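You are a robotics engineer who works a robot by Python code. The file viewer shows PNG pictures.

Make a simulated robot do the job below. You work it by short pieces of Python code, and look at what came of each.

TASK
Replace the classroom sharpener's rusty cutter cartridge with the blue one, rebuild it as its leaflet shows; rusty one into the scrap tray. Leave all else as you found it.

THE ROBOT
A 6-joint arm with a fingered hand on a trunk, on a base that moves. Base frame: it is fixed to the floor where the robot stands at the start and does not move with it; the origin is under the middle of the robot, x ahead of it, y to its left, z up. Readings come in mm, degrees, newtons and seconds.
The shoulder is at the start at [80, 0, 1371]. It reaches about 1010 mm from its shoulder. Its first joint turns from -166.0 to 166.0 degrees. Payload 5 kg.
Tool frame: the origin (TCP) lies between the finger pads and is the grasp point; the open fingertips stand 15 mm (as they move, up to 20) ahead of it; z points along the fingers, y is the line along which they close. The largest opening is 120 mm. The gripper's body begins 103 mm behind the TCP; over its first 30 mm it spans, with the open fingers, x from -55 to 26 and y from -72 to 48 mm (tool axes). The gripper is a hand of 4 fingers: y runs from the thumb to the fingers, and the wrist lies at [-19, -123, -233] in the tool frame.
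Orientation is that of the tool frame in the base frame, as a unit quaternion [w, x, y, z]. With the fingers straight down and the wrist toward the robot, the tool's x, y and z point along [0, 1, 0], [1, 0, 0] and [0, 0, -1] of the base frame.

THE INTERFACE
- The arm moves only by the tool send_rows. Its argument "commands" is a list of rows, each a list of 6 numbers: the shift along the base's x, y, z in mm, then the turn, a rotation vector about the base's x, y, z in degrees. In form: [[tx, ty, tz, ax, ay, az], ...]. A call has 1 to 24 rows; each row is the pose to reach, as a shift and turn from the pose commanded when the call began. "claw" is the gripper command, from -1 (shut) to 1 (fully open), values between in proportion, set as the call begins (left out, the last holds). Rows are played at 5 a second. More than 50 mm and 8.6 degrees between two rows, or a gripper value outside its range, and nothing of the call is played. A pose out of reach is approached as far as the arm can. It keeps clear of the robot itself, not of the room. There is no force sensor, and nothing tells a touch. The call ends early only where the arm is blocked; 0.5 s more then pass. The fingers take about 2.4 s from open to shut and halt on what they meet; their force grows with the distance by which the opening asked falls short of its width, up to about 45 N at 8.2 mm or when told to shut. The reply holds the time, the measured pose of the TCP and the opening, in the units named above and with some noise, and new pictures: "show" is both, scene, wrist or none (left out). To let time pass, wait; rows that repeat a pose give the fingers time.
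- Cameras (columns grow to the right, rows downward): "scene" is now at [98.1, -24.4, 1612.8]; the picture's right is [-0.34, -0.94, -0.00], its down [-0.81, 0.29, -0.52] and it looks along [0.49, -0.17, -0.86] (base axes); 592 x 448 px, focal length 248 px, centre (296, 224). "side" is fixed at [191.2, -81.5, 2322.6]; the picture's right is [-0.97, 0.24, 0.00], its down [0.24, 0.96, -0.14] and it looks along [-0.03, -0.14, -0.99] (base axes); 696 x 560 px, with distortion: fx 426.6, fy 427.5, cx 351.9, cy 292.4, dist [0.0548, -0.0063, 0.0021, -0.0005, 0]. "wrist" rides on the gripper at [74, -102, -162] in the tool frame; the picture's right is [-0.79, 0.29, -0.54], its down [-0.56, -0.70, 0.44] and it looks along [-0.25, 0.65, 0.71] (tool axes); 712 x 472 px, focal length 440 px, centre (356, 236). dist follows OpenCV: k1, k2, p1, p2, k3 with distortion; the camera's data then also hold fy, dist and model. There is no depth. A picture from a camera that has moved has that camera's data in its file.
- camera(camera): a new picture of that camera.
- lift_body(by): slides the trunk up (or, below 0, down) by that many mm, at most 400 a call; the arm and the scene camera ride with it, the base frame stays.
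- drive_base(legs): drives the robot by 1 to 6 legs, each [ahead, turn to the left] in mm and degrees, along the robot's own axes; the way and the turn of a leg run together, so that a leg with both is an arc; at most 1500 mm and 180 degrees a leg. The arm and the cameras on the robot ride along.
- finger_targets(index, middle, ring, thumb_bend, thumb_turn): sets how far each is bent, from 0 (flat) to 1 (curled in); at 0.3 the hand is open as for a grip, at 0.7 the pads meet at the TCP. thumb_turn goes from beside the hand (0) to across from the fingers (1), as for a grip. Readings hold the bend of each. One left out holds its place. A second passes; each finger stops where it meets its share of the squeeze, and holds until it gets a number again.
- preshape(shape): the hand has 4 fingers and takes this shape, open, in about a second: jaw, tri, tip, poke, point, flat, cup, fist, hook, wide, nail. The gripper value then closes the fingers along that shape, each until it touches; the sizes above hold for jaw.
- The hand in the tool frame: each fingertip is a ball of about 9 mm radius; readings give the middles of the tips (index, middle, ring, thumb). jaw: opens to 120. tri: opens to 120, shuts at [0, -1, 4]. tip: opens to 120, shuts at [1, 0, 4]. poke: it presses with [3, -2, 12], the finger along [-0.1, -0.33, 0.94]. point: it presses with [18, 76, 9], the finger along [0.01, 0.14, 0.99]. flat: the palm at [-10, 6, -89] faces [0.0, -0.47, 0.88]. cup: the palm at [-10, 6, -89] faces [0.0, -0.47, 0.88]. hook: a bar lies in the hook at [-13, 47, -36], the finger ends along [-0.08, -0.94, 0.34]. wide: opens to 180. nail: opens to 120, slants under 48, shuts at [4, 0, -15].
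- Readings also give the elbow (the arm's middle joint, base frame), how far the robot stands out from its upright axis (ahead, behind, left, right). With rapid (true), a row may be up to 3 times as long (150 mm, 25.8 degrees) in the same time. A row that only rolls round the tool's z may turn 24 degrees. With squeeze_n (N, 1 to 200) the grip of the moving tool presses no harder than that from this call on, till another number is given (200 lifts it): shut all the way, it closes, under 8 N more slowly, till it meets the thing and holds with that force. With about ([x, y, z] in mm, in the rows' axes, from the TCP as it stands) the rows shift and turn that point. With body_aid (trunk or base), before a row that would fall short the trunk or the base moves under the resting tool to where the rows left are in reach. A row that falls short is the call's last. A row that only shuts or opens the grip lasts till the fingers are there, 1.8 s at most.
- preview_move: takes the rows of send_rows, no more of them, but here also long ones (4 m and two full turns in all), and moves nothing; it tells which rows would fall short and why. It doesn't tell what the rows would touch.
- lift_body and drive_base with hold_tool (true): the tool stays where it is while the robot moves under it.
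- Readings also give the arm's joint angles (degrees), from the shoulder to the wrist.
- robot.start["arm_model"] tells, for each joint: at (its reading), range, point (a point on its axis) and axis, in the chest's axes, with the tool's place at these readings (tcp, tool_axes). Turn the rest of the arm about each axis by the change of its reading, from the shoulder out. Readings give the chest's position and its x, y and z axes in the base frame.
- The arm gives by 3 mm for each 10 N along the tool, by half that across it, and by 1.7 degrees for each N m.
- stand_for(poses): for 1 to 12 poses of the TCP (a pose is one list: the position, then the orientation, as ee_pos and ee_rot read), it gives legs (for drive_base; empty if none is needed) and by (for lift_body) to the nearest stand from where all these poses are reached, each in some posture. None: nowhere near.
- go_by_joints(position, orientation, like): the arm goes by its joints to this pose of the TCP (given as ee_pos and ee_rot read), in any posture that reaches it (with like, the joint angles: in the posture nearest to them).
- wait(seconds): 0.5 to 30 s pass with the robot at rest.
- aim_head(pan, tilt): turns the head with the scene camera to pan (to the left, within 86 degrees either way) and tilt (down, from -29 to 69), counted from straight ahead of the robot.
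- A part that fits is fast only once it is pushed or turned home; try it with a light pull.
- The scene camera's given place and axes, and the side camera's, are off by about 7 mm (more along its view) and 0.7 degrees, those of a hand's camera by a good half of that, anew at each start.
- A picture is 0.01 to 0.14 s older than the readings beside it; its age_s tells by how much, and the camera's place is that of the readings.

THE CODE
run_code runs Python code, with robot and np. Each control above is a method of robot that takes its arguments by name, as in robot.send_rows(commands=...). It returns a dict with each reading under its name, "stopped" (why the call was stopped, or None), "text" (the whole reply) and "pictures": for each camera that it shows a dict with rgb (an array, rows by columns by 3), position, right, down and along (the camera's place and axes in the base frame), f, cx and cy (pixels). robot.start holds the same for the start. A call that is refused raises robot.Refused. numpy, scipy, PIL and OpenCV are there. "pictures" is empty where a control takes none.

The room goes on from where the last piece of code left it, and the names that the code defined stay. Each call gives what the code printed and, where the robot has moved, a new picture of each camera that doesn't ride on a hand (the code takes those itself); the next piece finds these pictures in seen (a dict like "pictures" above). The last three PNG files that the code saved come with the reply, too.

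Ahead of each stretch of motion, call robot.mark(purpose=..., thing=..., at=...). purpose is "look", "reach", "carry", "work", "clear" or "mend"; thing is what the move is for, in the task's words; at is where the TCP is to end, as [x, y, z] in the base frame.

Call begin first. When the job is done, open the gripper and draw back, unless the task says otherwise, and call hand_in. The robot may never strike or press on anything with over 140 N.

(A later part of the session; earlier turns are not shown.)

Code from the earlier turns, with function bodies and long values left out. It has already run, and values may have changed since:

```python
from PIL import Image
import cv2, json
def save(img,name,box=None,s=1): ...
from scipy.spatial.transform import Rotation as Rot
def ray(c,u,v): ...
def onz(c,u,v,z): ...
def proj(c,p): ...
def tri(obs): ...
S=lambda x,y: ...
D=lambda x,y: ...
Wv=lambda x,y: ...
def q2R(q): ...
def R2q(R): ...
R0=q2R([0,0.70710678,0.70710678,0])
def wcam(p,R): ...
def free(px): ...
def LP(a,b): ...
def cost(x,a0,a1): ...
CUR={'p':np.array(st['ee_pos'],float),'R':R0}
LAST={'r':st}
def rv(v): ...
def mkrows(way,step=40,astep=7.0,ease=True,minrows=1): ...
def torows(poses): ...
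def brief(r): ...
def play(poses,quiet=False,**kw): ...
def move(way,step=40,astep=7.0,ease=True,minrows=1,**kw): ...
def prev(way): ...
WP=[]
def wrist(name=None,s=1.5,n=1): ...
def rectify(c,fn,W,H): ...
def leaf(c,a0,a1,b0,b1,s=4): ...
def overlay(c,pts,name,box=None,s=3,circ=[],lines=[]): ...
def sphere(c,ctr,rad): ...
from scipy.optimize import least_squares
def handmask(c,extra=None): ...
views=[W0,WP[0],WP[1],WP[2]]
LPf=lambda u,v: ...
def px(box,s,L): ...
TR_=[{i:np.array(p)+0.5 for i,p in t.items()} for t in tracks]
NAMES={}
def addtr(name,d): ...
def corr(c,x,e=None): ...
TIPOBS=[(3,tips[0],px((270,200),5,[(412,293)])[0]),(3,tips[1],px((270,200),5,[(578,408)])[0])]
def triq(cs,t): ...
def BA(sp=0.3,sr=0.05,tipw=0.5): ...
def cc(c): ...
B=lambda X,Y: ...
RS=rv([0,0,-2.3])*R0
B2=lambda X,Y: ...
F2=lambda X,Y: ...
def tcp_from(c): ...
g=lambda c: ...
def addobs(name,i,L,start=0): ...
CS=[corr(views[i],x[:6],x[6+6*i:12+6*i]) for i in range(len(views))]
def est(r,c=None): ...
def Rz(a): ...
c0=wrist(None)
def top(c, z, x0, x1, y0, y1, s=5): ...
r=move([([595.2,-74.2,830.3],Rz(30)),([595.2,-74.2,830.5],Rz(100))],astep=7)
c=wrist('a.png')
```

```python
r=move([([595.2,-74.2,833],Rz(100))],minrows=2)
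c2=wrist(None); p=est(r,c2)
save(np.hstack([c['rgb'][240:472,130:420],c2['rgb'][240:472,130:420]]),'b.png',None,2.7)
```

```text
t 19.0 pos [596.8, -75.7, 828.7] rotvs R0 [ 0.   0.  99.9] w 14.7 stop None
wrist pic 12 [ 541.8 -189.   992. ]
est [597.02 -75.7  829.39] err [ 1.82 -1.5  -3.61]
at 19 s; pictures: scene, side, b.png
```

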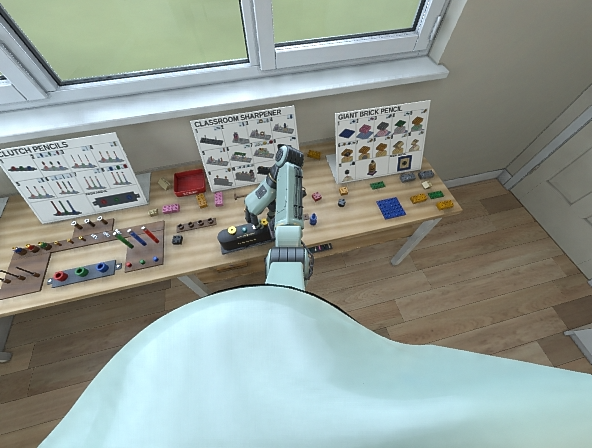

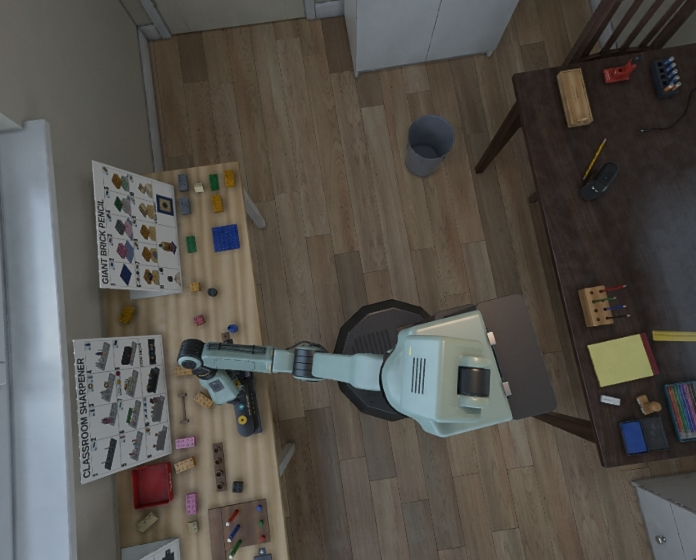

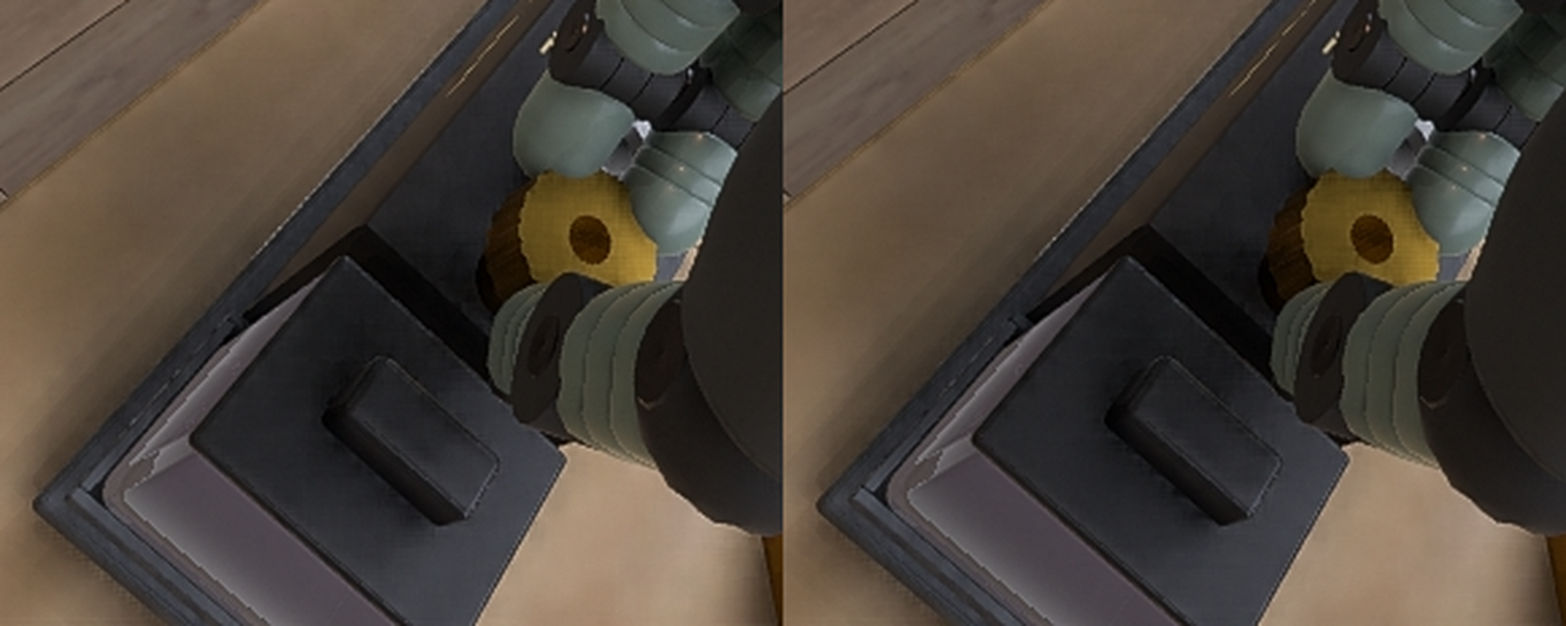

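```python
AM=robot.start['arm_model']
JI=[0,1,3,4,5,6]
AT=np.array(AM['at'])[JI];RG=np.array(AM['range'])[JI];PT=np.array(AM['point'])[JI];AX=np.array(AM['axis'])[JI]
def fk(q,pts=False):
    Rm=np.eye(3);t=np.zeros(3);out=[]
    for i in range(6):
        out.append(Rm@PT[i]+t)
        Ri=Rot.from_rotvec(AX[i]/np.linalg.norm(AX[i])*np.radians(q[i]-AT[i])).as_matrix()
        t=t+Rm@(PT[i]-Ri@PT[i]);Rm=Rm@Ri
    p=Rm@np.array(AM['tcp'])+t;M=Rm@np.array(AM['tool_axes']).T
    return (p,M,out) if pts else (p,M)
def ik(p,R,q0,h=1370):
    tgt=np.array(p)-[0.5,0,h];Mt=R.as_matrix()
    def f(q):
        pp,M=fk(q);return np.concatenate([pp-tgt,200*Rot.from_matrix(M@Mt.T).as_rotvec()])
    o=least_squares(f,q0,method='lm');return o.x,np.linalg.norm(o.fun)
qn=np.array([12.5,6.3,110.6,6.1,-80.4,-9.3])
for P_ in([595,-74,829],[599,44,829]):
  for h in (1370,1430,1490,1550):
    res=[]
    for sgn in(-1,1):
        q=qn.copy();a=0
        while abs(a)<220:
            q,e=ik(P_,Rz(a),q,h)
            if e>0.5 or (q<RG[:,0]+1).any() or (q>RG[:,1]-1).any(): break
            a+=sgn*5
        res.append((a-sgn*5,q.round(0).tolist()))
    print(P_,h,res)
```

```text
[595, -74, 829] 1370 [(-100, [-5.0, 23.0, 83.0, -38.0, -114.0, 97.0]), (95, [19.0, 32.0, 68.0, 35.0, -115.0, -108.0])]
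[595, -74, 829] 1430 [(-125, [-3.0, 30.0, 60.0, -29.0, -115.0, 127.0]), (160, [8.0, 47.0, 30.0, 5.0, -113.0, -172.0])]
[595, -74, 829] 1490 [(-155, [1.0, 50.0, 12.0, -13.0, -96.0, 161.0]), (120, [15.0, 50.0, 12.0, 23.0, -91.0, -146.0])]
[595, -74, 829] 1550 [(-125, [-3.0, 44.0, 12.0, -26.0, -83.0, 142.0]), (90, [20.0, 44.0, 12.0, 34.0, -76.0, -129.0])]
[599, 44, 829] 1370 [(-90, [-18.0, 24.0, 81.0, -38.0, -116.0, 100.0]), (110, [6.0, 32.0, 67.0, 35.0, -116.0, -110.0])]
[599, 44, 829] 1430 [(-110, [-16.0, 30.0, 61.0, -30.0, -114.0, 125.0]), (175, [-6.0, 47.0, 29.0, 4.0, -113.0, -174.0])]
[599, 44, 829] 1490 [(-140, [-12.0, 50.0, 12.0, -14.0, -96.0, 160.0]), (130, [3.0, 50.0, 12.0, 24.0, -91.0, -144.0])]
[599, 44, 829] 1550 [(-110, [-16.0, 44.0, 12.0, -27.0, -83.0, 141.0]), (100, [7.0, 44.0, 12.0, 35.0, -75.0, -127.0])]
at 19 s; pictures: none, as the robot has not moved
```

```python
def holecentre(c,guess,rad=14,thr=None):
    u,v=int(round(guess[0])),int(round(guess[1]))
    g=c['rgb'][v-rad:v+rad+1,u-rad:u+rad+1].astype(float).sum(2)
    g=cv2.resize(g,None,fx=4,fy=4,interpolation=cv2.INTER_LINEAR)
    m0=g[rad*4-4:rad*4+8,rad*4-4:rad*4+8].mean(); hi=np.percentile(g,75)
    t=(m0+hi)/2 if thr is None else thr
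    n,lab=cv2.connectedComponents((g<t).astype(np.uint8))
    yy,xx=np.nonzero(lab==lab[rad*4+2,rad*4+2])
    return np.array([u-rad+(xx.mean()+0.5)/4,v-rad+(yy.mean()+0.5)/4]),len(xx)/16
for i in (6,7,9,10,11,12):
    c=WP[i];q,a=holecentre(c,(349,328));p,R=tcp_from(c)
    N=onz(cc(c),*q,830)
    print(i,q.round(1),a,N.round(1),R.inv().apply(N-p).round(1))
for h in(1370,1430):
    for P_,R_ in(([732,128,750],Rz(0)),([820,-40,735],Rz(0)),([960,180,800],Rz(10)),([950,180,790],rv([0,-20,10])*R0),([594,-276,760],Rz(0)),([732,128,750],Rz(90))):
        q,e=ik(P_,R_,qn,h);print(h,P_,q.round(0),round(e,1))
```

```text
6 [351.1 327.5] 208.9375 [595.3 -73.2 830. ] [ 1.6 -0.7 -2.1]
7 [349.2 328.1] 208.75 [594.8 -73.3 830. ] [ 1.6 -0.5 -0.3]
9 [349.3 328.8] 208.375 [595.4 -72.8 830. ] [ 1.4 -0.7 -0.3]
10 [351.8 330.4] 271.625 [595.6 -76.2 830. ] [ 0.1 -0.9 -0.6]
11 [348.5 328.9] 212.8125 [595.8 -75.8 830. ] [ 1.6 -0.7  0.2]
12 [348.2 328.7] 214.5 [595.6 -76.8 830. ] [ 1.8 -0.8  0.1]
1370 [732, 128, 750] [-12.  24.  68.  -8. -55.  14.] 0.0
1370 [820, -40, 735] [  6.  42.  33.   5. -38.  -9.] 0.0
1370 [960, 180, 800] [-11.  58.  12.  -4. -22.   5.] 77.1
1370 [950, 180, 790] [-11.  54.  12. -24.  -6.  23.] 48.7
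1370 [594, -276, 760] [ 37.  16.  81.  23. -68. -40.] 0.0
1370 [732, 128, 750] [  -1.   54.   12.   40.  -67. -105.] 15.1
1430 [732, 128, 750] [-12.  26.  54. -10. -44.  17.] 0.0
1430 [820, -40, 735] [  5.  47.  12.   7. -20. -11.] 19.0
1430 [960, 180, 800] [-11.  54.  12.  -7. -17.   7.] 102.7
1430 [950, 180, 790] [-11.  50.  12. -50.  -4.  50.] 80.8
1430 [594, -276, 760] [ 37.  16.  70.  25. -58. -45.] 0.0
1430 [732, 128, 750] [  -1.   50.   12.   41.  -60. -108.] 36.4
at 19 s; pictures: none, as the robot has not moved
```

```python
def mark_pts(c,name,box,s,names=None):
    from PIL import ImageDraw
    im=Image.fromarray(c['rgb']).crop(box); im=im.resize((int(im.width*s),int(im.height*s)),Image.LANCZOS)
    d=ImageDraw.Draw(im)
    for n,k in NAMES.items():
        q=(proj(c,triq(CS,TR_[k]))-np.array(box[:2]))*s
        if 0<q[0]<im.width and 0<q[1]<im.height:
            d.ellipse([q[0]-2,q[1]-2,q[0]+2,q[1]+2],fill='red'); d.text((q[0]+6,q[1]),n,fill='white')
    im.save(name)
mark_pts(cc(WP[11]),'a.png',(400,340,640,472),6)
mark_pts(cc(WP[11]),'b.png',(130,300,370,472),6)
mark_pts(cc(WP[9]),'c.png',(0,0,400,472),3.3)
```

```text
at 19 s; pictures: a.png, b.png, c.png
```

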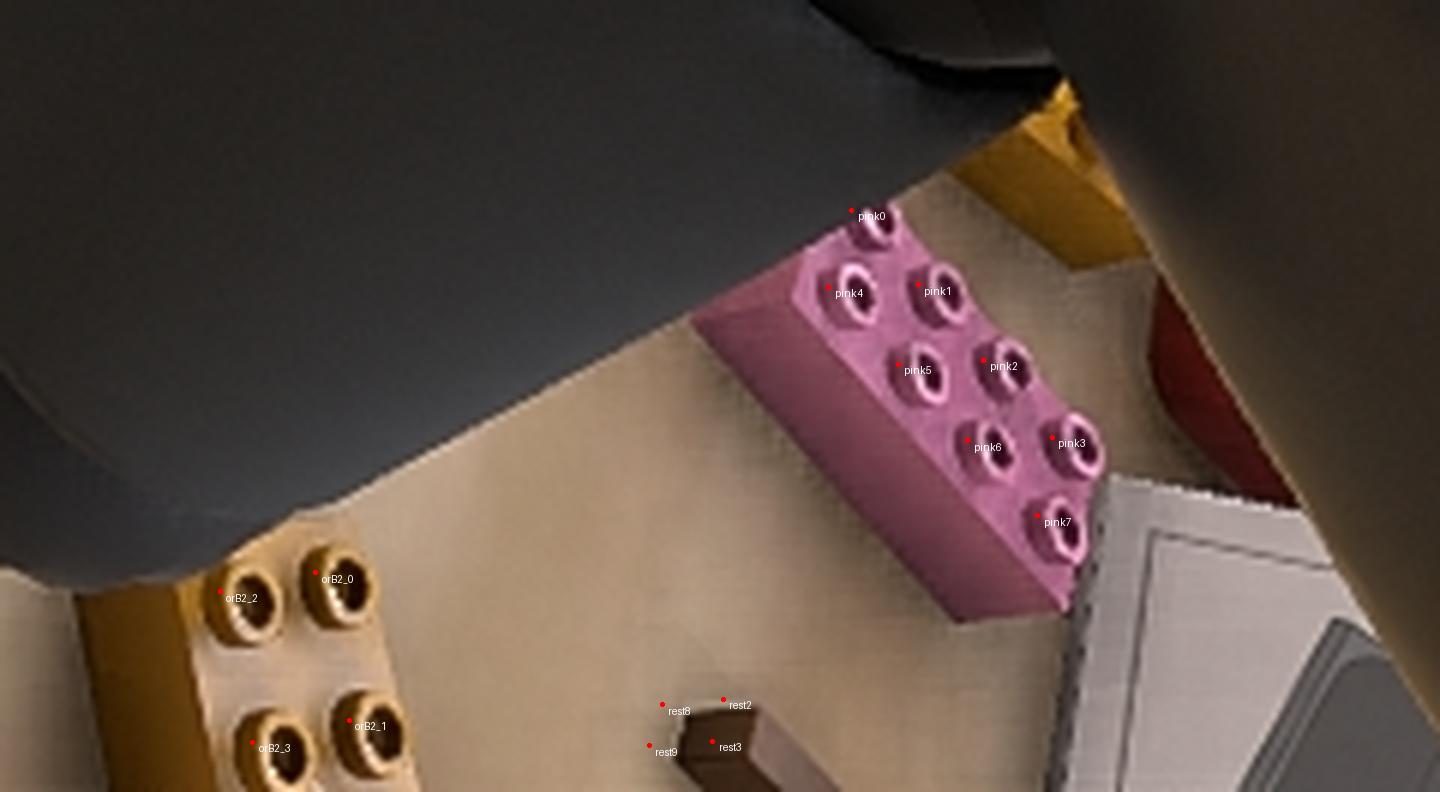

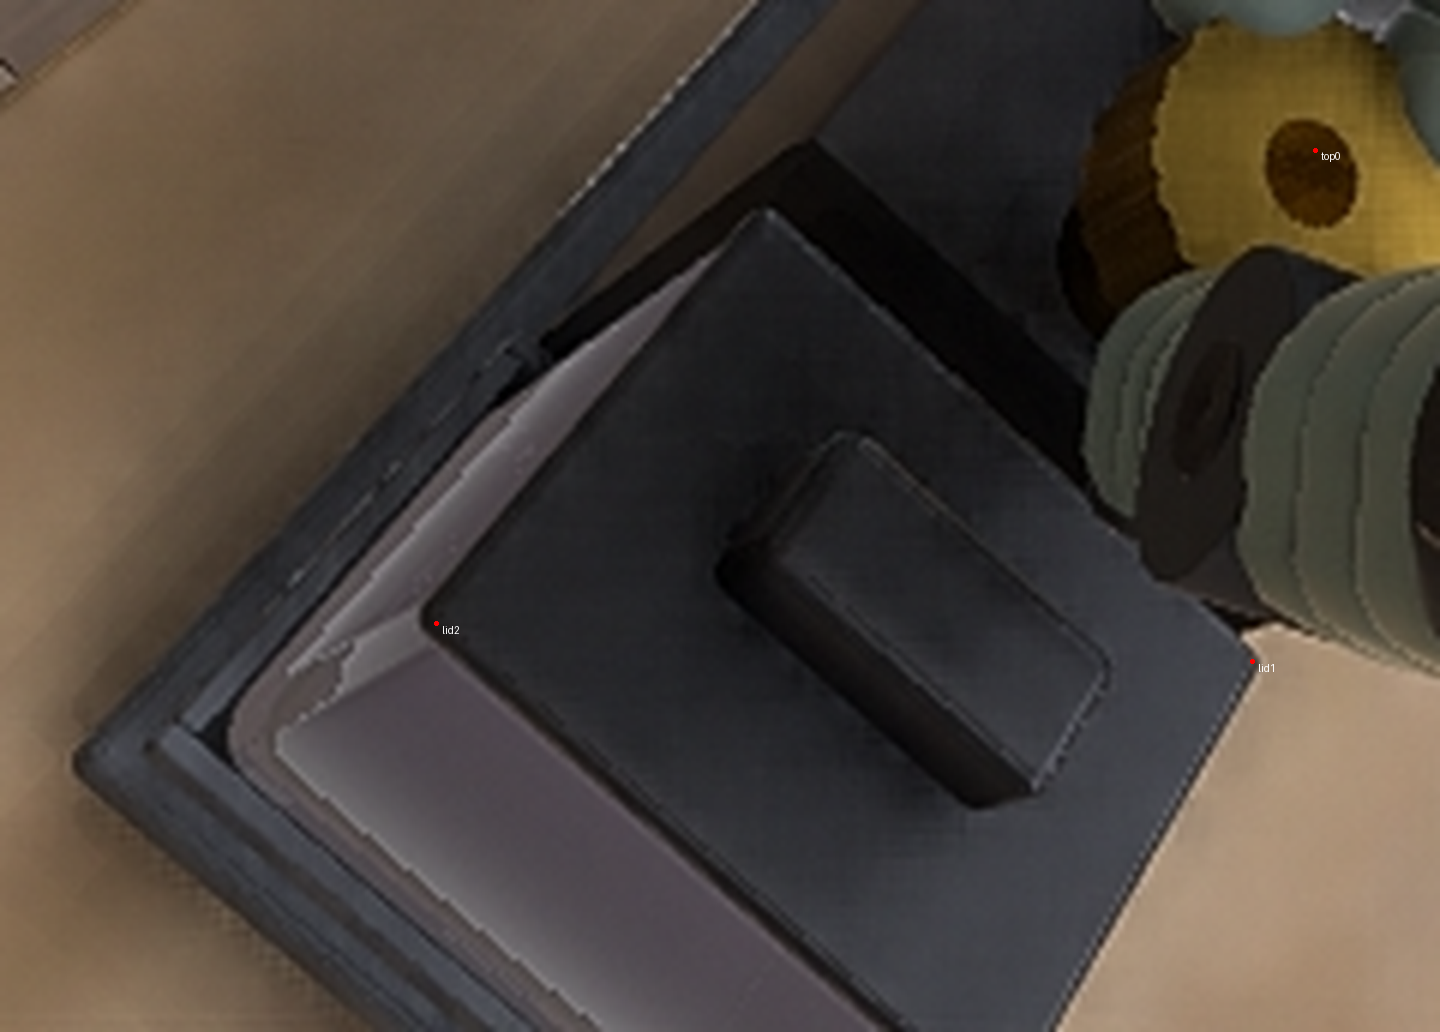

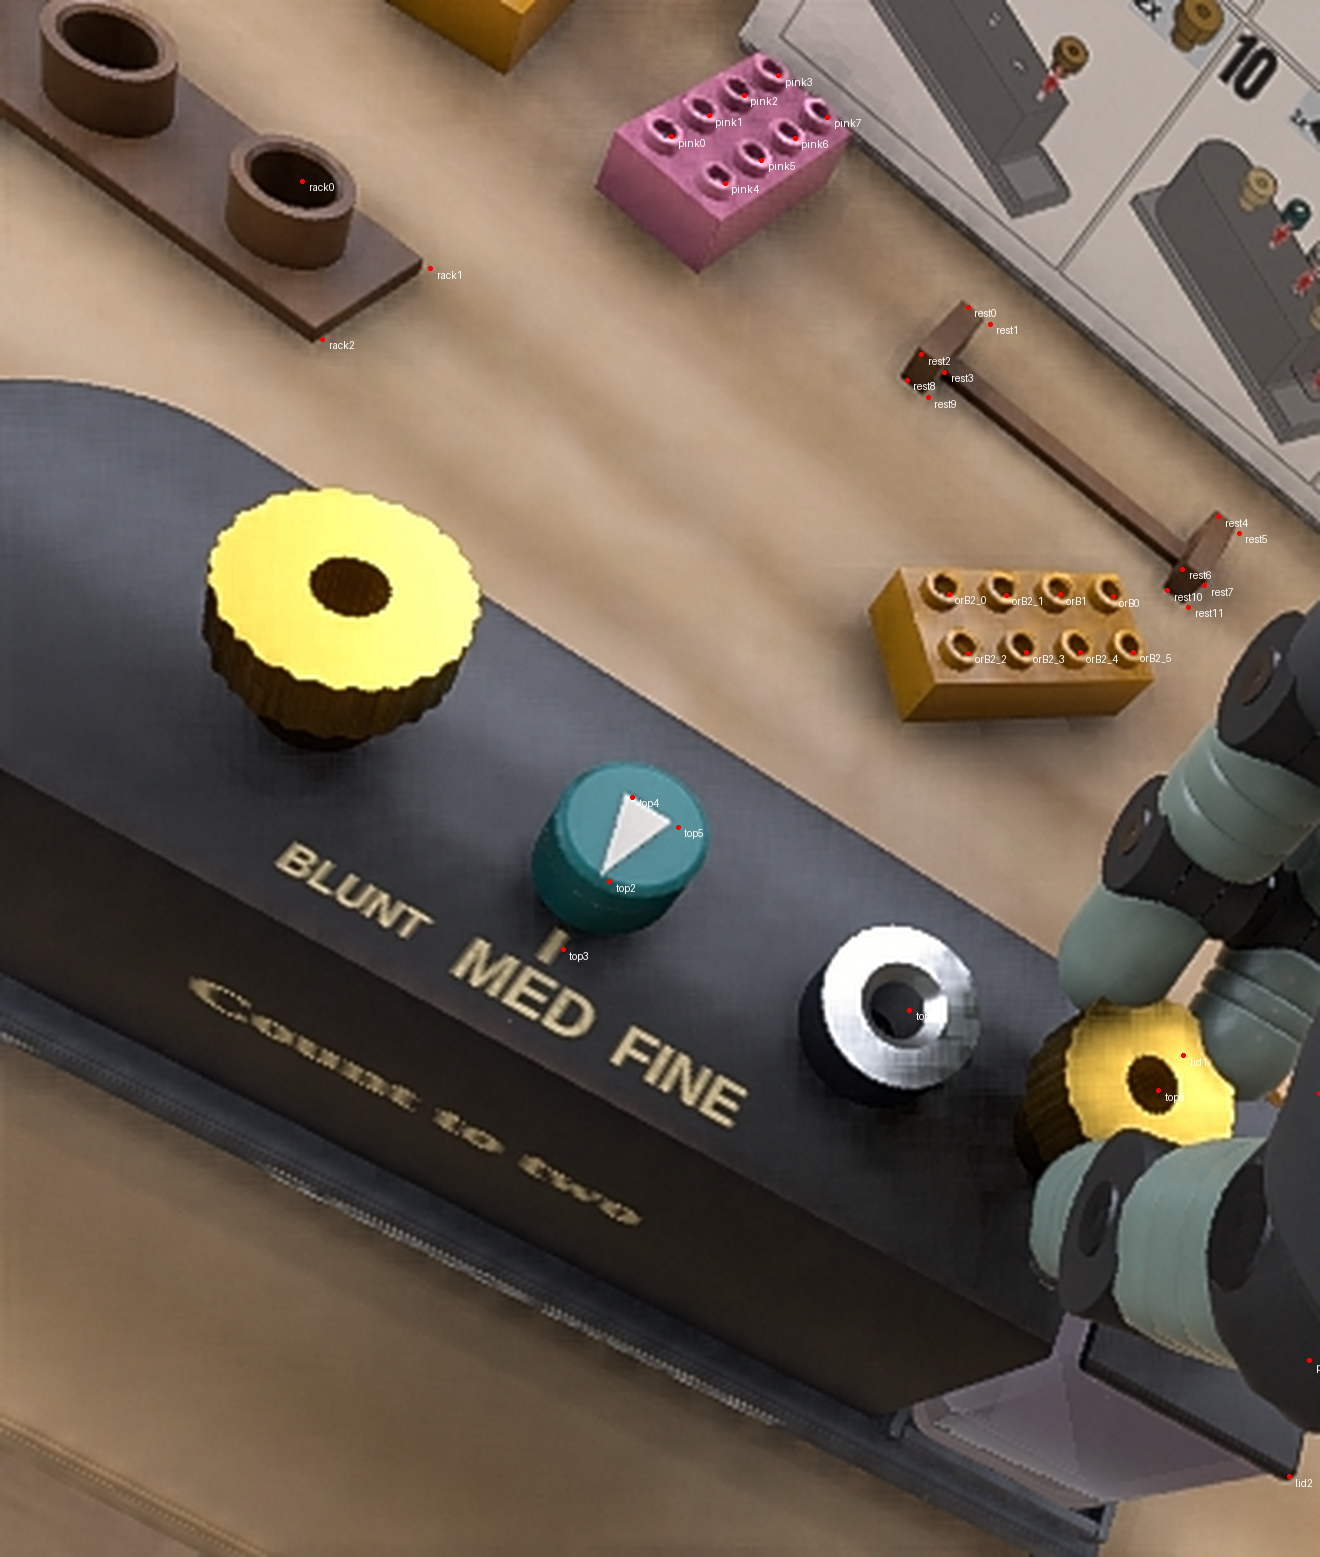

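```python
views.append(WP[11]); i=len(views)-1
addobs('pink',i,px((400,340),6,[None and 0 or (881,220),(944,293),(1012,367),(1082,445),(856,293),(925,372),(993,449),(1063,529)]))
addobs('orB2_',i,px((400,340),6,[(346,586),(378,734),(252,602),(284,754)]))
addobs('rest',i,px((400,340),6,[(757,705)]),start=2); addobs('rest',i,px((400,340),6,[(690,712),(675,755)]),start=8)
addobs('lid',i,px((130,300),6,[(1258,665),(430,617)]),start=1)
addobs('top',i,[holecentre(WP[11],(349,328))[0]])
views.append(WP[9]); i=len(views)-1
addobs('pink',i,px((0,0),3.3,[(664,129),(702,109),(737,89),(771,69),(718,176),(754,154),(788,133),(820,112)]))
addobs('orB2_',i,px((0,0),3.3,[(941,586),(1002,587),(962,647),(1022,646),(1077,645),(1130,645)]))
addobs('rack',i,px((0,0),3.3,[(294,176),(423,262),(315,334)]))
addobs('top',i,[holecentre(WP[9],(349,328))[0]]+px((0,0),3.3,[(902,1004),(600,877),(555,944),(625,792),(671,821)]))
def corr(c,x,e=None):
    A=np.array([c['right'],c['down'],c['along']]).T
    U,_,Vt=np.linalg.svd(A);A=U@Vt
    A2=A@rv(x[3:6]).as_matrix(); p=c['position']+A@x[:3]
    if e is not None:
        Re=rv(e[3:6]).as_matrix(); t=c['position']+A@np.array([0,41,200])
        A2=Re@A2; p=t+Re@(p-t)+e[:3]
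    d=dict(c);d.update(position=p,right=A2[:,0],down=A2[:,1],along=A2[:,2])
    if len(x)>6: d['f']=c['f']*(1+x[6]/100)
    return d
def BA(sp=0.45,sr=0.07,tipw=0.3,sf=1e-3):
    nv=len(views)
    TI=[(k,i,q) for k,t in enumerate(TR_) for i,q in t.items()]
    K=np.array([a[0] for a in TI]);I=np.array([a[1] for a in TI]);Q=np.array([a[2] for a in TI])
    def f(x):
        cs=[corr(views[i],x[:7],x[7+6*i:13+6*i]) for i in range(nv)]
        O=np.array([c['position'] for c in cs])[I];A=np.array([[c['right'],c['down'],c['along']] for c in cs])[I];ff=cs[0]['f']
        d=np.einsum('ni,nij->nj',np.c_[(Q-[356,236])/ff,np.ones(len(Q))],A);d/=np.linalg.norm(d,axis=1)[:,None]
        M=np.eye(3)-d[:,:,None]*d[:,None,:]
        AA=np.zeros((len(TR_),3,3));bb=np.zeros((len(TR_),3));np.add.at(AA,K,M);np.add.at(bb,K,np.einsum('nij,nj->ni',M,O))
        Pw=np.linalg.solve(AA,bb[...,None])[...,0]
        pc=np.einsum('nij,nj->ni',A,Pw[K]-O);e=(pc[:,:2]/pc[:,2:]*ff+[356,236]-Q)/0.35
        R=list((e/np.sqrt(np.sqrt(1+(e*e).sum(1,keepdims=True)/4))).ravel())
        for i,p,q in TIPOBS: R+=list((proj(cs[i],p)-q)*tipw)
        R+=list(x[:3]/3)+list(x[3:6]/0.3)+[x[6]/sf]
        for i in range(nv): R+=list(x[7+6*i:10+6*i]/sp)+list(x[10+6*i:13+6*i]/sr)
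        return np.array(R)
    o=least_squares(f,np.zeros(7+6*nv),max_nfev=25)
    cov=np.linalg.inv(o.jac.T@o.jac)
    print('cost',o.cost,len(o.fun),'mount',o.x[:7].round(2),'sd',np.sqrt(np.diag(cov))[:7].round(2));print(o.x[7:].reshape(-1,6).round(2))
    return o.x[:7],[corr(views[i],o.x[:7],o.x[7+6*i:13+6*i]) for i in range(nv)]
def show_pts(CS):
    for n,k in NAMES.items():
        if n[:3] in('top','rac') or n in('pink0','pink7','orB0','orB2_0','orB2_5','orA0','lid1','rest8','rest11'): print(n,triq(CS,TR_[k]).round(1),end='; ')
    print()
xa,Ca=BA(sf=2);show_pts(Ca)
XM,CS=BA();show_pts(CS)
```

```text
cost 78.67063423465402 755 mount [ 2.13  0.19 -0.99  0.25  0.11  0.21  0.32] sd [0.77 0.68 1.17 0.08 0.08 0.06 0.29]
[[-0.05 -0.09 -0.31 -0.03  0.09 -0.02]
 [ 0.06  0.13 -0.28  0.03  0.01 -0.02]
 [-0.15 -0.05  0.52 -0.01 -0.02  0.01]
 [-0.49 -0.19  0.13 -0.   -0.09  0.09]
 [ 0.44  0.87  0.32 -0.01 -0.01  0.07]
 [ 0.15  0.03 -0.41 -0.01  0.06  0.  ]
 [ 0.04 -0.68  0.02 -0.02  0.02 -0.13]]
pink0 [810.3  86.7 744.8]; pink7 [854.6  64.  745.7]; rest8 [811.6   9.3 724.1]; rest11 [802.6 -89.1 723.8]; orA0 [ 669.9 -154.6  743. ]; lid1 [624.1 -92.6 797.4]; orB0 [765.7 -62.1 744.5]; orB2_0 [734.8 -25.6 744.4]; orB2_5 [752.2 -72.4 745.7]; top0 [596.7 -74.5 828.2]; top1 [597.6 -41.3 811.7]; top2 [590.4   2.5 814.8]; top3 [584.8   2.6 803.1]; top4 [602.6   5.9 815.3]; top5 [602.7  -1.1 814.6]; rack0 [733.  128.5 740.4]; rack1 [746.9 106.2 725.4]; rack2 [715.2 110.1 722.8]; 
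cost 79.23960220675613 755 mount [ 2.21  0.14 -0.12  0.25  0.11  0.22  0.  ] sd [0.77 0.68 0.88 0.08 0.08 0.06 0.  ]
[[-0.04 -0.08 -0.34 -0.03  0.1  -0.03]
 [ 0.05  0.16 -0.22  0.03  0.01 -0.02]
 [-0.11 -0.07  0.62 -0.   -0.03 -0.  ]
 [-0.49 -0.2   0.05 -0.01 -0.1   0.07]
 [ 0.42  0.86  0.29 -0.01 -0.01  0.07]
 [ 0.16  0.01 -0.43 -0.01  0.06  0.03]
 [ 0.   -0.67  0.02 -0.02  0.02 -0.13]]
pink0 [810.5  86.8 744.9]; pink7 [854.8  64.1 745.8]; rest8 [811.8   9.4 724.1]; rest11 [802.6 -89.1 723.9]; orA0 [ 669.7 -154.5  743.5]; lid1 [624.  -92.6 797.7]; orB0 [765.8 -62.1 744.5]; orB2_0 [734.8 -25.6 744.4]; orB2_5 [752.2 -72.4 745.9]; top0 [596.7 -74.5 828.4]; top1 [597.7 -41.4 811.7]; top2 [590.5   2.4 814.8]; top3 [584.9   2.5 803.1]; top4 [602.7   5.8 815.4]; top5 [602.8  -1.2 814.6]; rack0 [733.2 128.6 740.3]; rack1 [747.  106.3 725.3]; rack2 [715.3 110.2 722.8];
at 19 s; pictures: none, as the robot has not moved
```

```python
NR=np.array([596.7,-74.5,828.4])
DN=np.array([0.3,0.9,0])  # nut axis in the tool frame
def at_nut(N,a,z): 
    p=np.array([N[0],N[1],z])-Rz(a).apply(DN); return (p,Rz(a))
def roll(N,a0,a1,z0,z1=None,st=11):
    n=int(np.ceil(abs(a1-a0)/st))+1
    w=np.ones(n);w[0]=0.6;w[-1]=0.4
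    t=np.cumsum(w)/w.sum(); z1=z0 if z1 is None else z1
    return [at_nut(N,a0+(a1-a0)*k,z0+(z1-z0)*k) for k in t]
r=move([([596.5,-75.3,829.5],Rz(100))],claw=-0.3,minrows=3)
r=move([([596.5,-75.3,834],Rz(100))],minrows=1)
r=robot.lift_body(by=60,hold_tool=True); brief(r); print(r['joint angles'])
print(robot.preview_move(commands=torows([([596.5,-75.3,834]+np.zeros(3),Rz(a)) for a in (78,56,34,12,-10,-32,-54,-76,-98,-115)]))['text'])
```

```text
t 20.1 pos [594.6, -77.7, 831.1] rotvs R0 [-0.1  0.1 99.8] w 33.0 stop None
t 20.8 pos [597.2, -76.7, 833.1] rotvs R0 [ 0.   0.  99.8] w 40.8 stop None
t 21.2 pos [597.1, -76.6, 833.0] rotvs R0 [ 0.   0.  99.8] w 40.8 stop None
[19.3, 32.0, 0.0, 67.9, 35.5, -115.2, -108.1]
would fall short: row 9, 10 (row 9: joint 5 at its end (1 is at the shoulder); short by 3.0 mm and 161.0 degrees; the last pose is in reach with the trunk moved by 50.0 mm; with body_aid the robot looks for a place from which the rows are in reach)
fingertips at the last pose, as now bent (base frame): [[595.0, -109.0, 829.0], [574.0, -99.0, 829.0], [571.0, -55.0, 900.0], [610.0, -49.0, 830.0]]
at 21 s; pictures: scene, side
```

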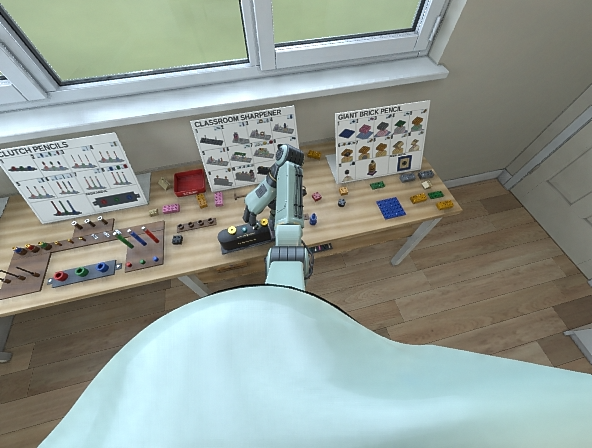

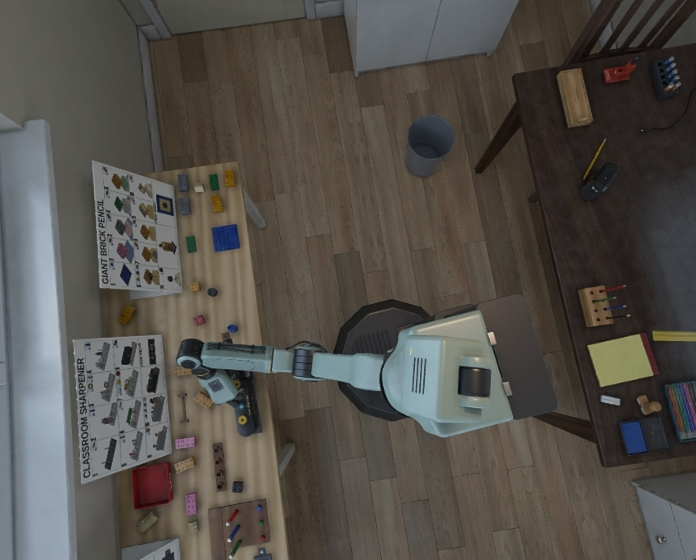

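```python
print(r['text'])
```

```text
time_s: 21.2
ee_pos: [597.1, -76.6, 833.0]
ee_rot: [0.0, -0.085, 0.996, 0.0]
gripper_width: 40.8
shape: tri
bend: [0.56, 0.56, 0.95, 0.57, 1.0]
fingertips: [[12.6, 29.6, 5.5], [-11.3, 29.5, 5.1], [-33.4, -8.4, -66.0], [-0.1, -31.4, 3.9]]
joint angles: [19.3, 32.0, 0.0, 67.9, 35.5, -115.2, -108.1]
elbow: [315.0, -82.7, 1043.6]
out of reach, approached as far as the arm can: row 1
trunk travel left (down, up): [-650.0, 190.0]
robot x, y, heading: [2.3, 0.2, -0.1]
stands out: [686.0, 296.0, 338.0, 338.0]
chest position: [0.5, -0.2, 1370.4]
chest axes: [[1.0, 0.0, -0.0001], [0.0, 1.0, 0.0001], [0.0001, -0.0001, 1.0]]
head pan, tilt: [-19.6, 58.8]
at 21 s; pictures: none, as the robot has not moved
```

```python
def play(poses,quiet=False,**kw):
    r=None
    for i in range(0,len(poses),24):
        ch=poses[i:i+24]
        r=robot.send_rows(commands=torows(ch),**kw)
        LAST['r']=r
        if r['stopped'] or 'out of reach' in r['text'] or 'short' in r['text']:
            print('STOPPED',r['text']); CUR['p']=np.array(r['ee_pos'],float);CUR['R']=q2R(r['ee_rot']); raise RuntimeError('stopped')
        CUR['p'],CUR['R']=ch[-1][0].copy(),ch[-1][1]
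    if not quiet: brief(r)
    return r
def pureroll(a0,a1,st=21):
    n=int(np.ceil(abs(a1-a0)/st)); p=CUR['p'].copy()
    return [(p,Rz(a0+(a1-a0)*(k+1)/n)) for k in range(n)]
r=play(pureroll(100,0)); est(r)
r=robot.lift_body(by=60,hold_tool=True); brief(r); print(r['joint angles'],r['chest position']); est(r)
print(robot.preview_move(commands=torows(pureroll(0,-115)))['text'])
```

```text
t 22.8 pos [598.9, -77.0, 834.1] rotvs R0 [-0.2 -0.2 -0.2] w 40.8 stop None
est [598.9 -77.  834.1] err [ 2.4 -1.7  0.1]
t 24.3 pos [597.9, -77.5, 832.2] rotvs R0 [-0.2 -0.1 -0.2] w 40.8 stop None
[13.6, 3.8, 0.0, 99.4, 8.6, -67.0, -14.4] [-1.0, -0.6, 1429.2]
est [597.9 -77.5 832.2] err [ 1.4 -2.2 -1.8]
every row is in reach
fingertips at the last pose, as now bent (base frame): [[595.0, -110.0, 828.0], [575.0, -100.0, 828.0], [571.0, -56.0, 900.0], [610.0, -49.0, 829.0]]
at 24 s; pictures: scene, side
```

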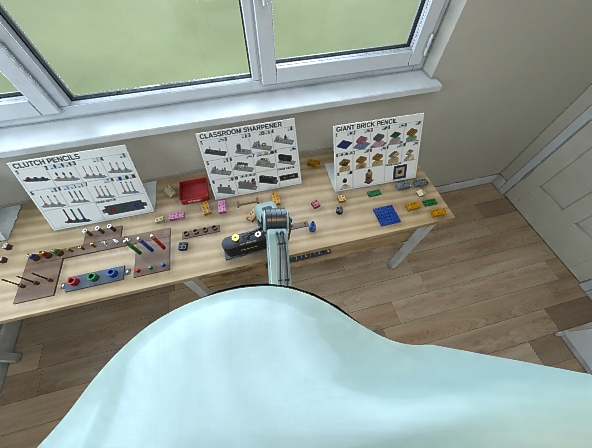

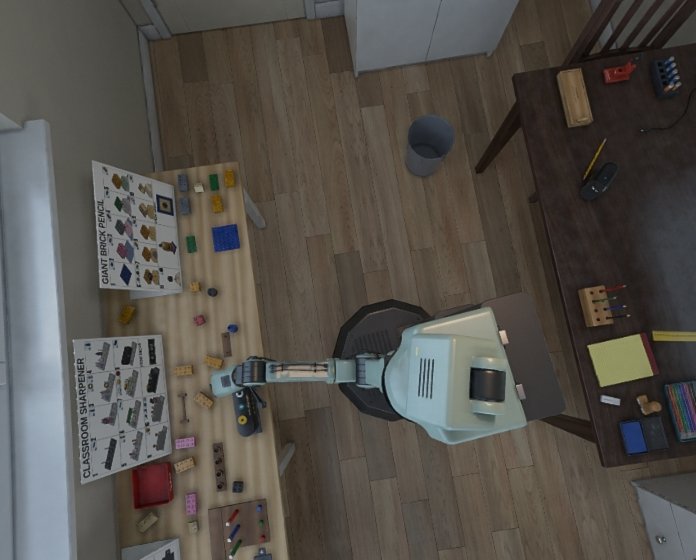

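```python
def sync(r,apply=True):
    key='fingertips at the last pose, as now bent (base frame)'
    acc=[]
    for k in range(8):
        d=(k+0.5)/8-0.5
        t=np.array(robot.preview_move(commands=[[d,d,d,0,0,0]])[key])-d
        acc.append(t)
    T=np.mean(acc,0)-CUR['R'].apply(np.array(r['fingertips']))
    p=T.mean(0); print('sync',p.round(2),'was',CUR['p'].round(2),'spread',T.std(0).round(2))
    if apply: CUR['p']=p
    return p
sync(r)
r=play(pureroll(0,-115)); est(r)
r=move([at_nut(NR,-115,827.5)],minrows=2)
c=wrist(None); est(r,c); sync(r,False)
overlay(cc(c),[NR],'b.png',(130,200,460,470),4,circ=[(NR,13.7),(NR,4)])
```

```text
sync [597.64 -77.32 833.59] was [596.5 -75.3 834. ] spread [0.08 0.49 0.18]
t 26.3 pos [597.7, -77.9, 833.7] rotvs R0 [   0.2   -0.4 -115.4] w 40.8 stop None
est [597.7 -77.9 833.7] err [ 0.06 -0.58  0.11]
t 27.0 pos [596.1, -73.2, 827.5] rotvs R0 [   0.     0.  -115.2] w 40.8 stop None
wrist pic 13 [706.9 -13.8 987.8]
est [596.05 -73.68 826.75] err [-0.76 -0.13 -0.75]
sync [596.33 -74.   827.5 ] was [596.81 -73.56 827.5 ] spread [0.46 0.18 0.17]
at 27 s; pictures: scene, side, b.png
```

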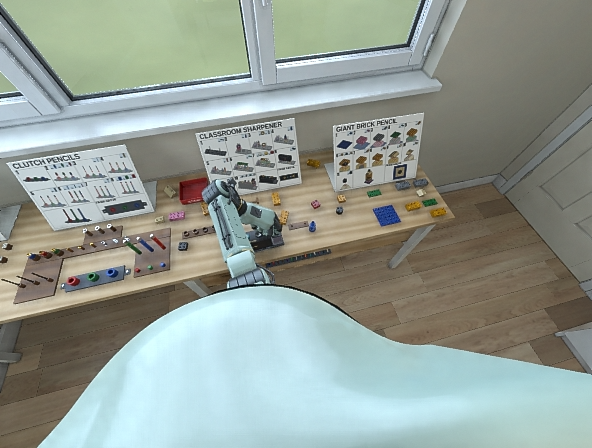

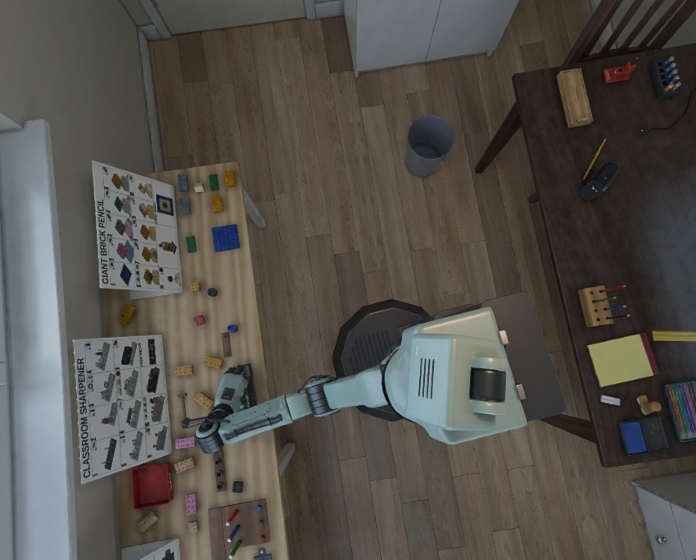

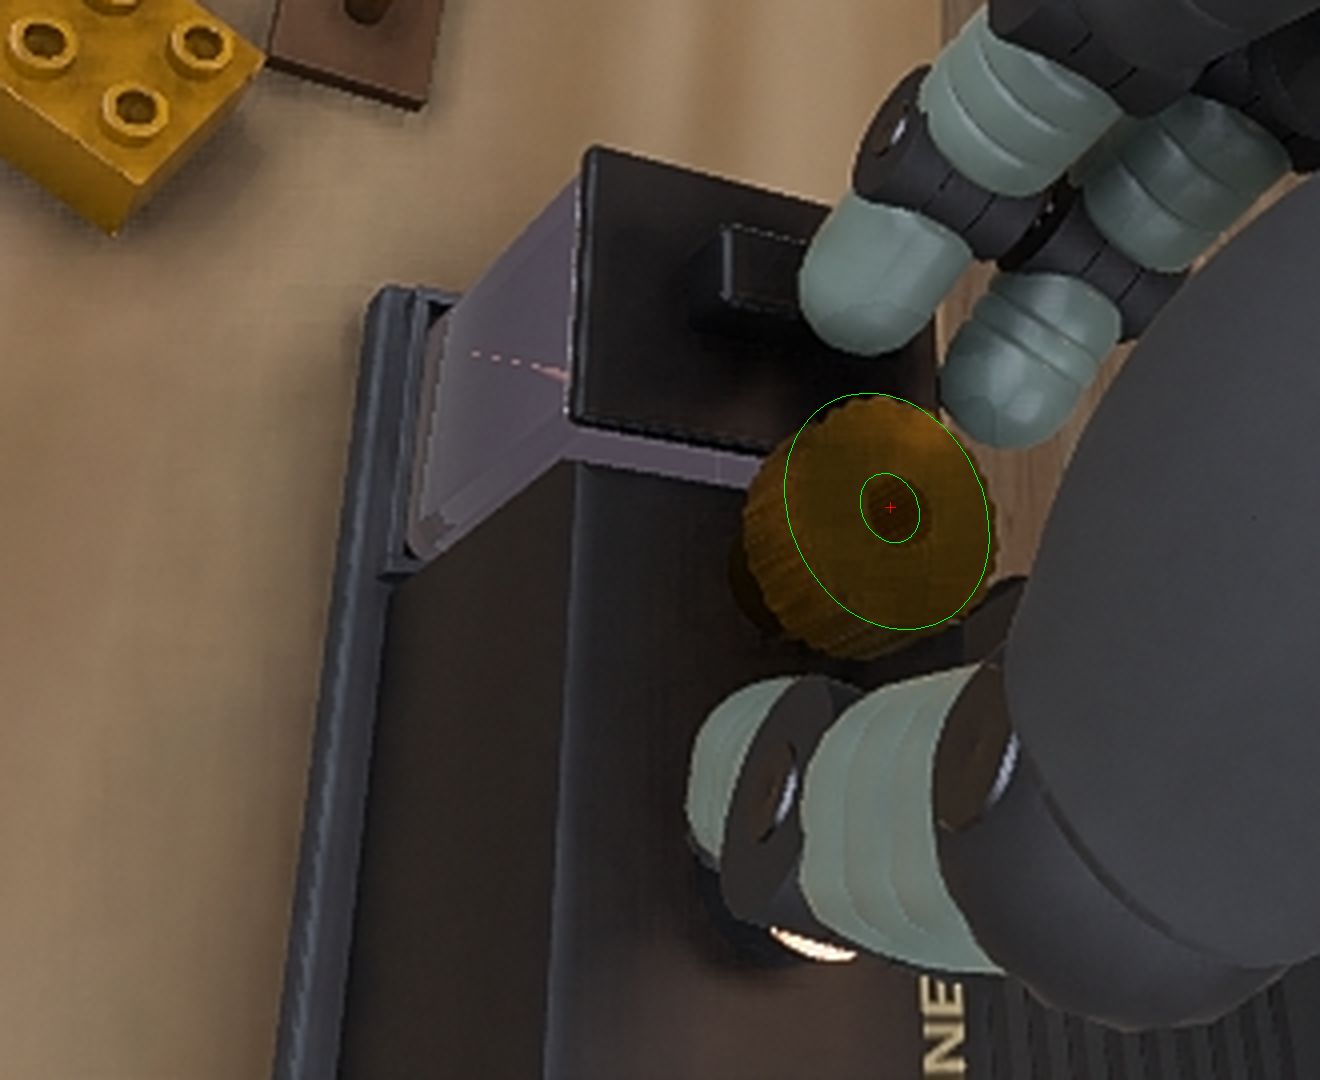

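```python
def grip(n=25,rows=1):
    r=play([(CUR['p'].copy(),CUR['R'])]*rows,claw=-1,squeeze_n=n); print(r['fingertips']); return r
r=grip(25); z0=r['ee_pos'][2]
a=-115
for a1 in(-45,15,85,150):
    r=play(roll(NR,a,a1,CUR['p'][2],831.5)); a=a1
    c=wrist(None); p=est(r,c); print(holecentre(c,(351,328)))
    if p[2]>830.6: break
print(a,r['joint angles'])
save(c['rgb'],'b.png',(130,200,460,470),4)
```

```text
t 28.3 pos [596.2, -73.4, 827.4] rotvs R0 [ 1.000e-01  1.000e-01 -1.152e+02] w 18.1 stop None
[[10.8, 17.0, 4.9], [-11.1, 19.0, 4.1], [-33.5, -7.7, -67.0], [-0.2, -18.7, 3.7]]
t 30.3 pos [594.8, -73.4, 828.0] rotvs R0 [ -0.4   0.2 -45.1] w 15.6 stop None
wrist pic 14 [576.6  51.2 990.1]
est [595.15 -73.9  828.44] err [-0.7   0.18 -3.06]
(array([354.4950313 , 329.50809859]), 199.6875)
t 32.0 pos [595.7, -75.2, 827.8] rotvs R0 [-0.3  0.  15. ] w 15.5 stop None
wrist pic 15 [479.5 -28.9 989.4]
est [596.44 -75.54 827.87] err [ 0.53 -0.52 -3.63]
(array([354.93138853, 332.01303781]), 287.625)
t 34.0 pos [597.3, -76.7, 829.3] rotvs R0 [-0.4 -0.7 85. ] w 15.5 stop None
wrist pic 16 [ 513.2 -172.5  989.2]
est [597.51 -76.84 828.85] err [ 0.59 -1.42 -2.65]
(array([349.62332983, 325.3760021 ]), 327.4375)
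t 35.9 pos [599.8, -76.7, 830.7] rotvs R0 [ -0.8  -0.5 150. ] w 16.2 stop None
wrist pic 17 [ 650.2 -192.7  990.5]
est [600.51 -76.62 829.62] err [ 2.88 -1.93 -1.88]
(array([353.43950427, 329.64279935]), 212.4375)
150 [11.0, 46.2, 0.0, 31.2, 12.6, -111.8, -160.0]
at 36 s; pictures: scene, side, b.png
```

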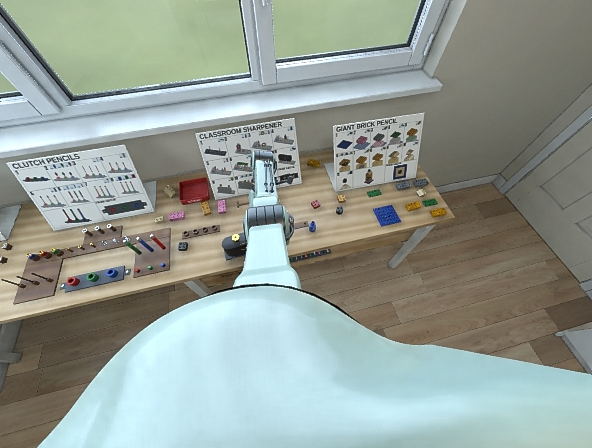

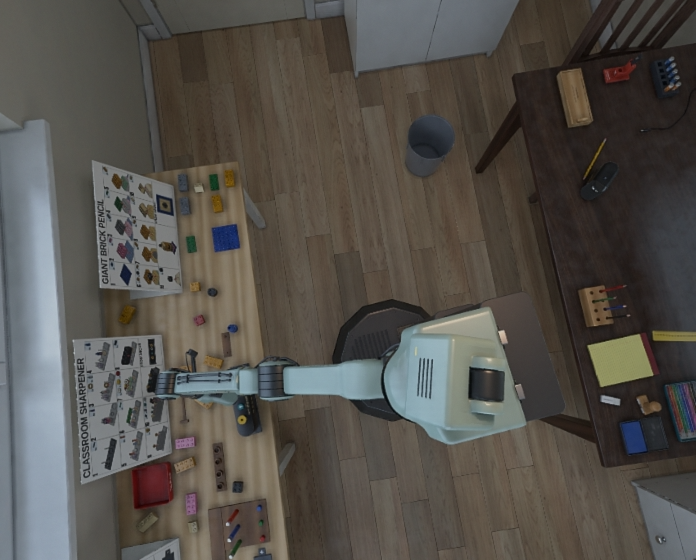

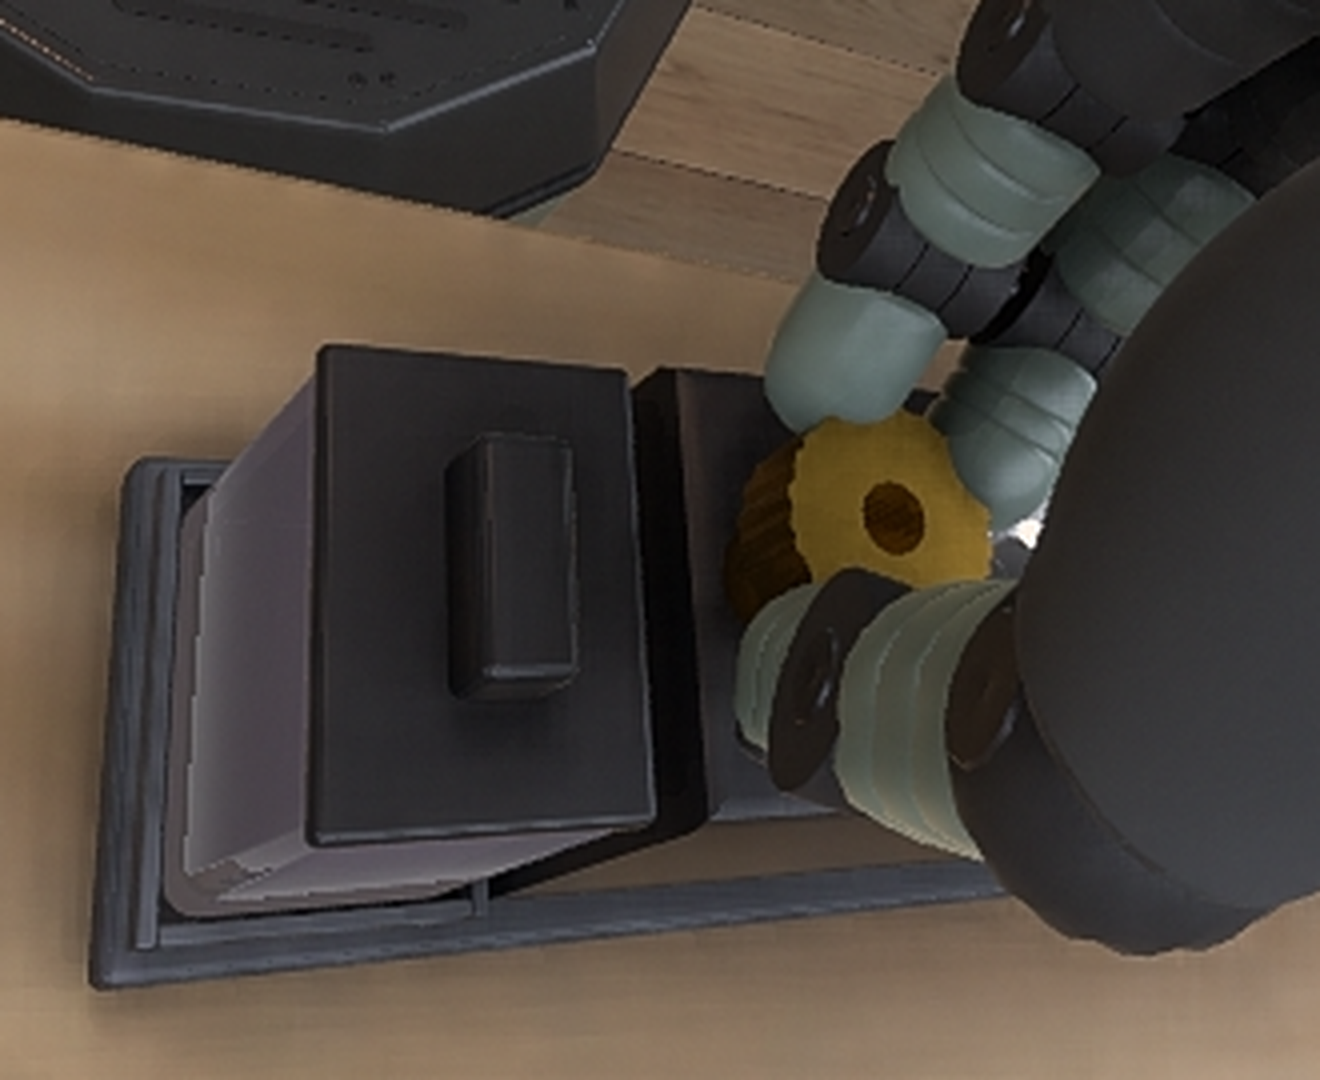

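```python
r=move([(CUR['p']+[0,0,2.5],CUR['R'])],minrows=2)
c2=wrist(None); p=est(r,c2)
save(np.hstack([c['rgb'][240:472,130:420],c2['rgb'][240:472,130:420]]),'b.png',None,2.7)
for cx,pts in((cc(WP[17]),px((130,200),4,[(325,345),(627,370),(656,822),(312,838)])),(cc(WP[11]),px((130,300),6,[(430,617),(765,208),(1258,665)])),(cc(WP[13]),px((130,200),4,[(592,147),(572,418)])),(CS[3],px((0,140),4.5,[(1075,1192),(828,1052),(1032,730),(1243,858)]))):
    print([onz(cx,*q,797.7).round(1).tolist() for q in pts])
```

```text
t 36.7 pos [600.0, -75.7, 830.5] rotvs R0 [ -0.4  -0.4 149.7] w 16.1 stop None
wrist pic 18 [ 650.2 -191.2  993. ]
est [600.46 -75.48 830.74] err [ 2.83 -0.79 -3.26]
[[572.6, -130.4, 797.7], [573.1, -91.7, 797.7], [628.2, -92.7, 797.7], [626.8, -131.9, 797.7]]
[[567.5, -129.0, 797.7], [568.8, -90.0, 797.7], [623.8, -92.7, 797.7]]
[[619.8, -131.6, 797.7], [622.1, -92.7, 797.7]]
[[569.0, -129.6, 797.7], [569.8, -91.1, 797.7], [624.3, -92.6, 797.7], [624.1, -130.7, 797.7]]
at 37 s; pictures: scene, side, b.png
```

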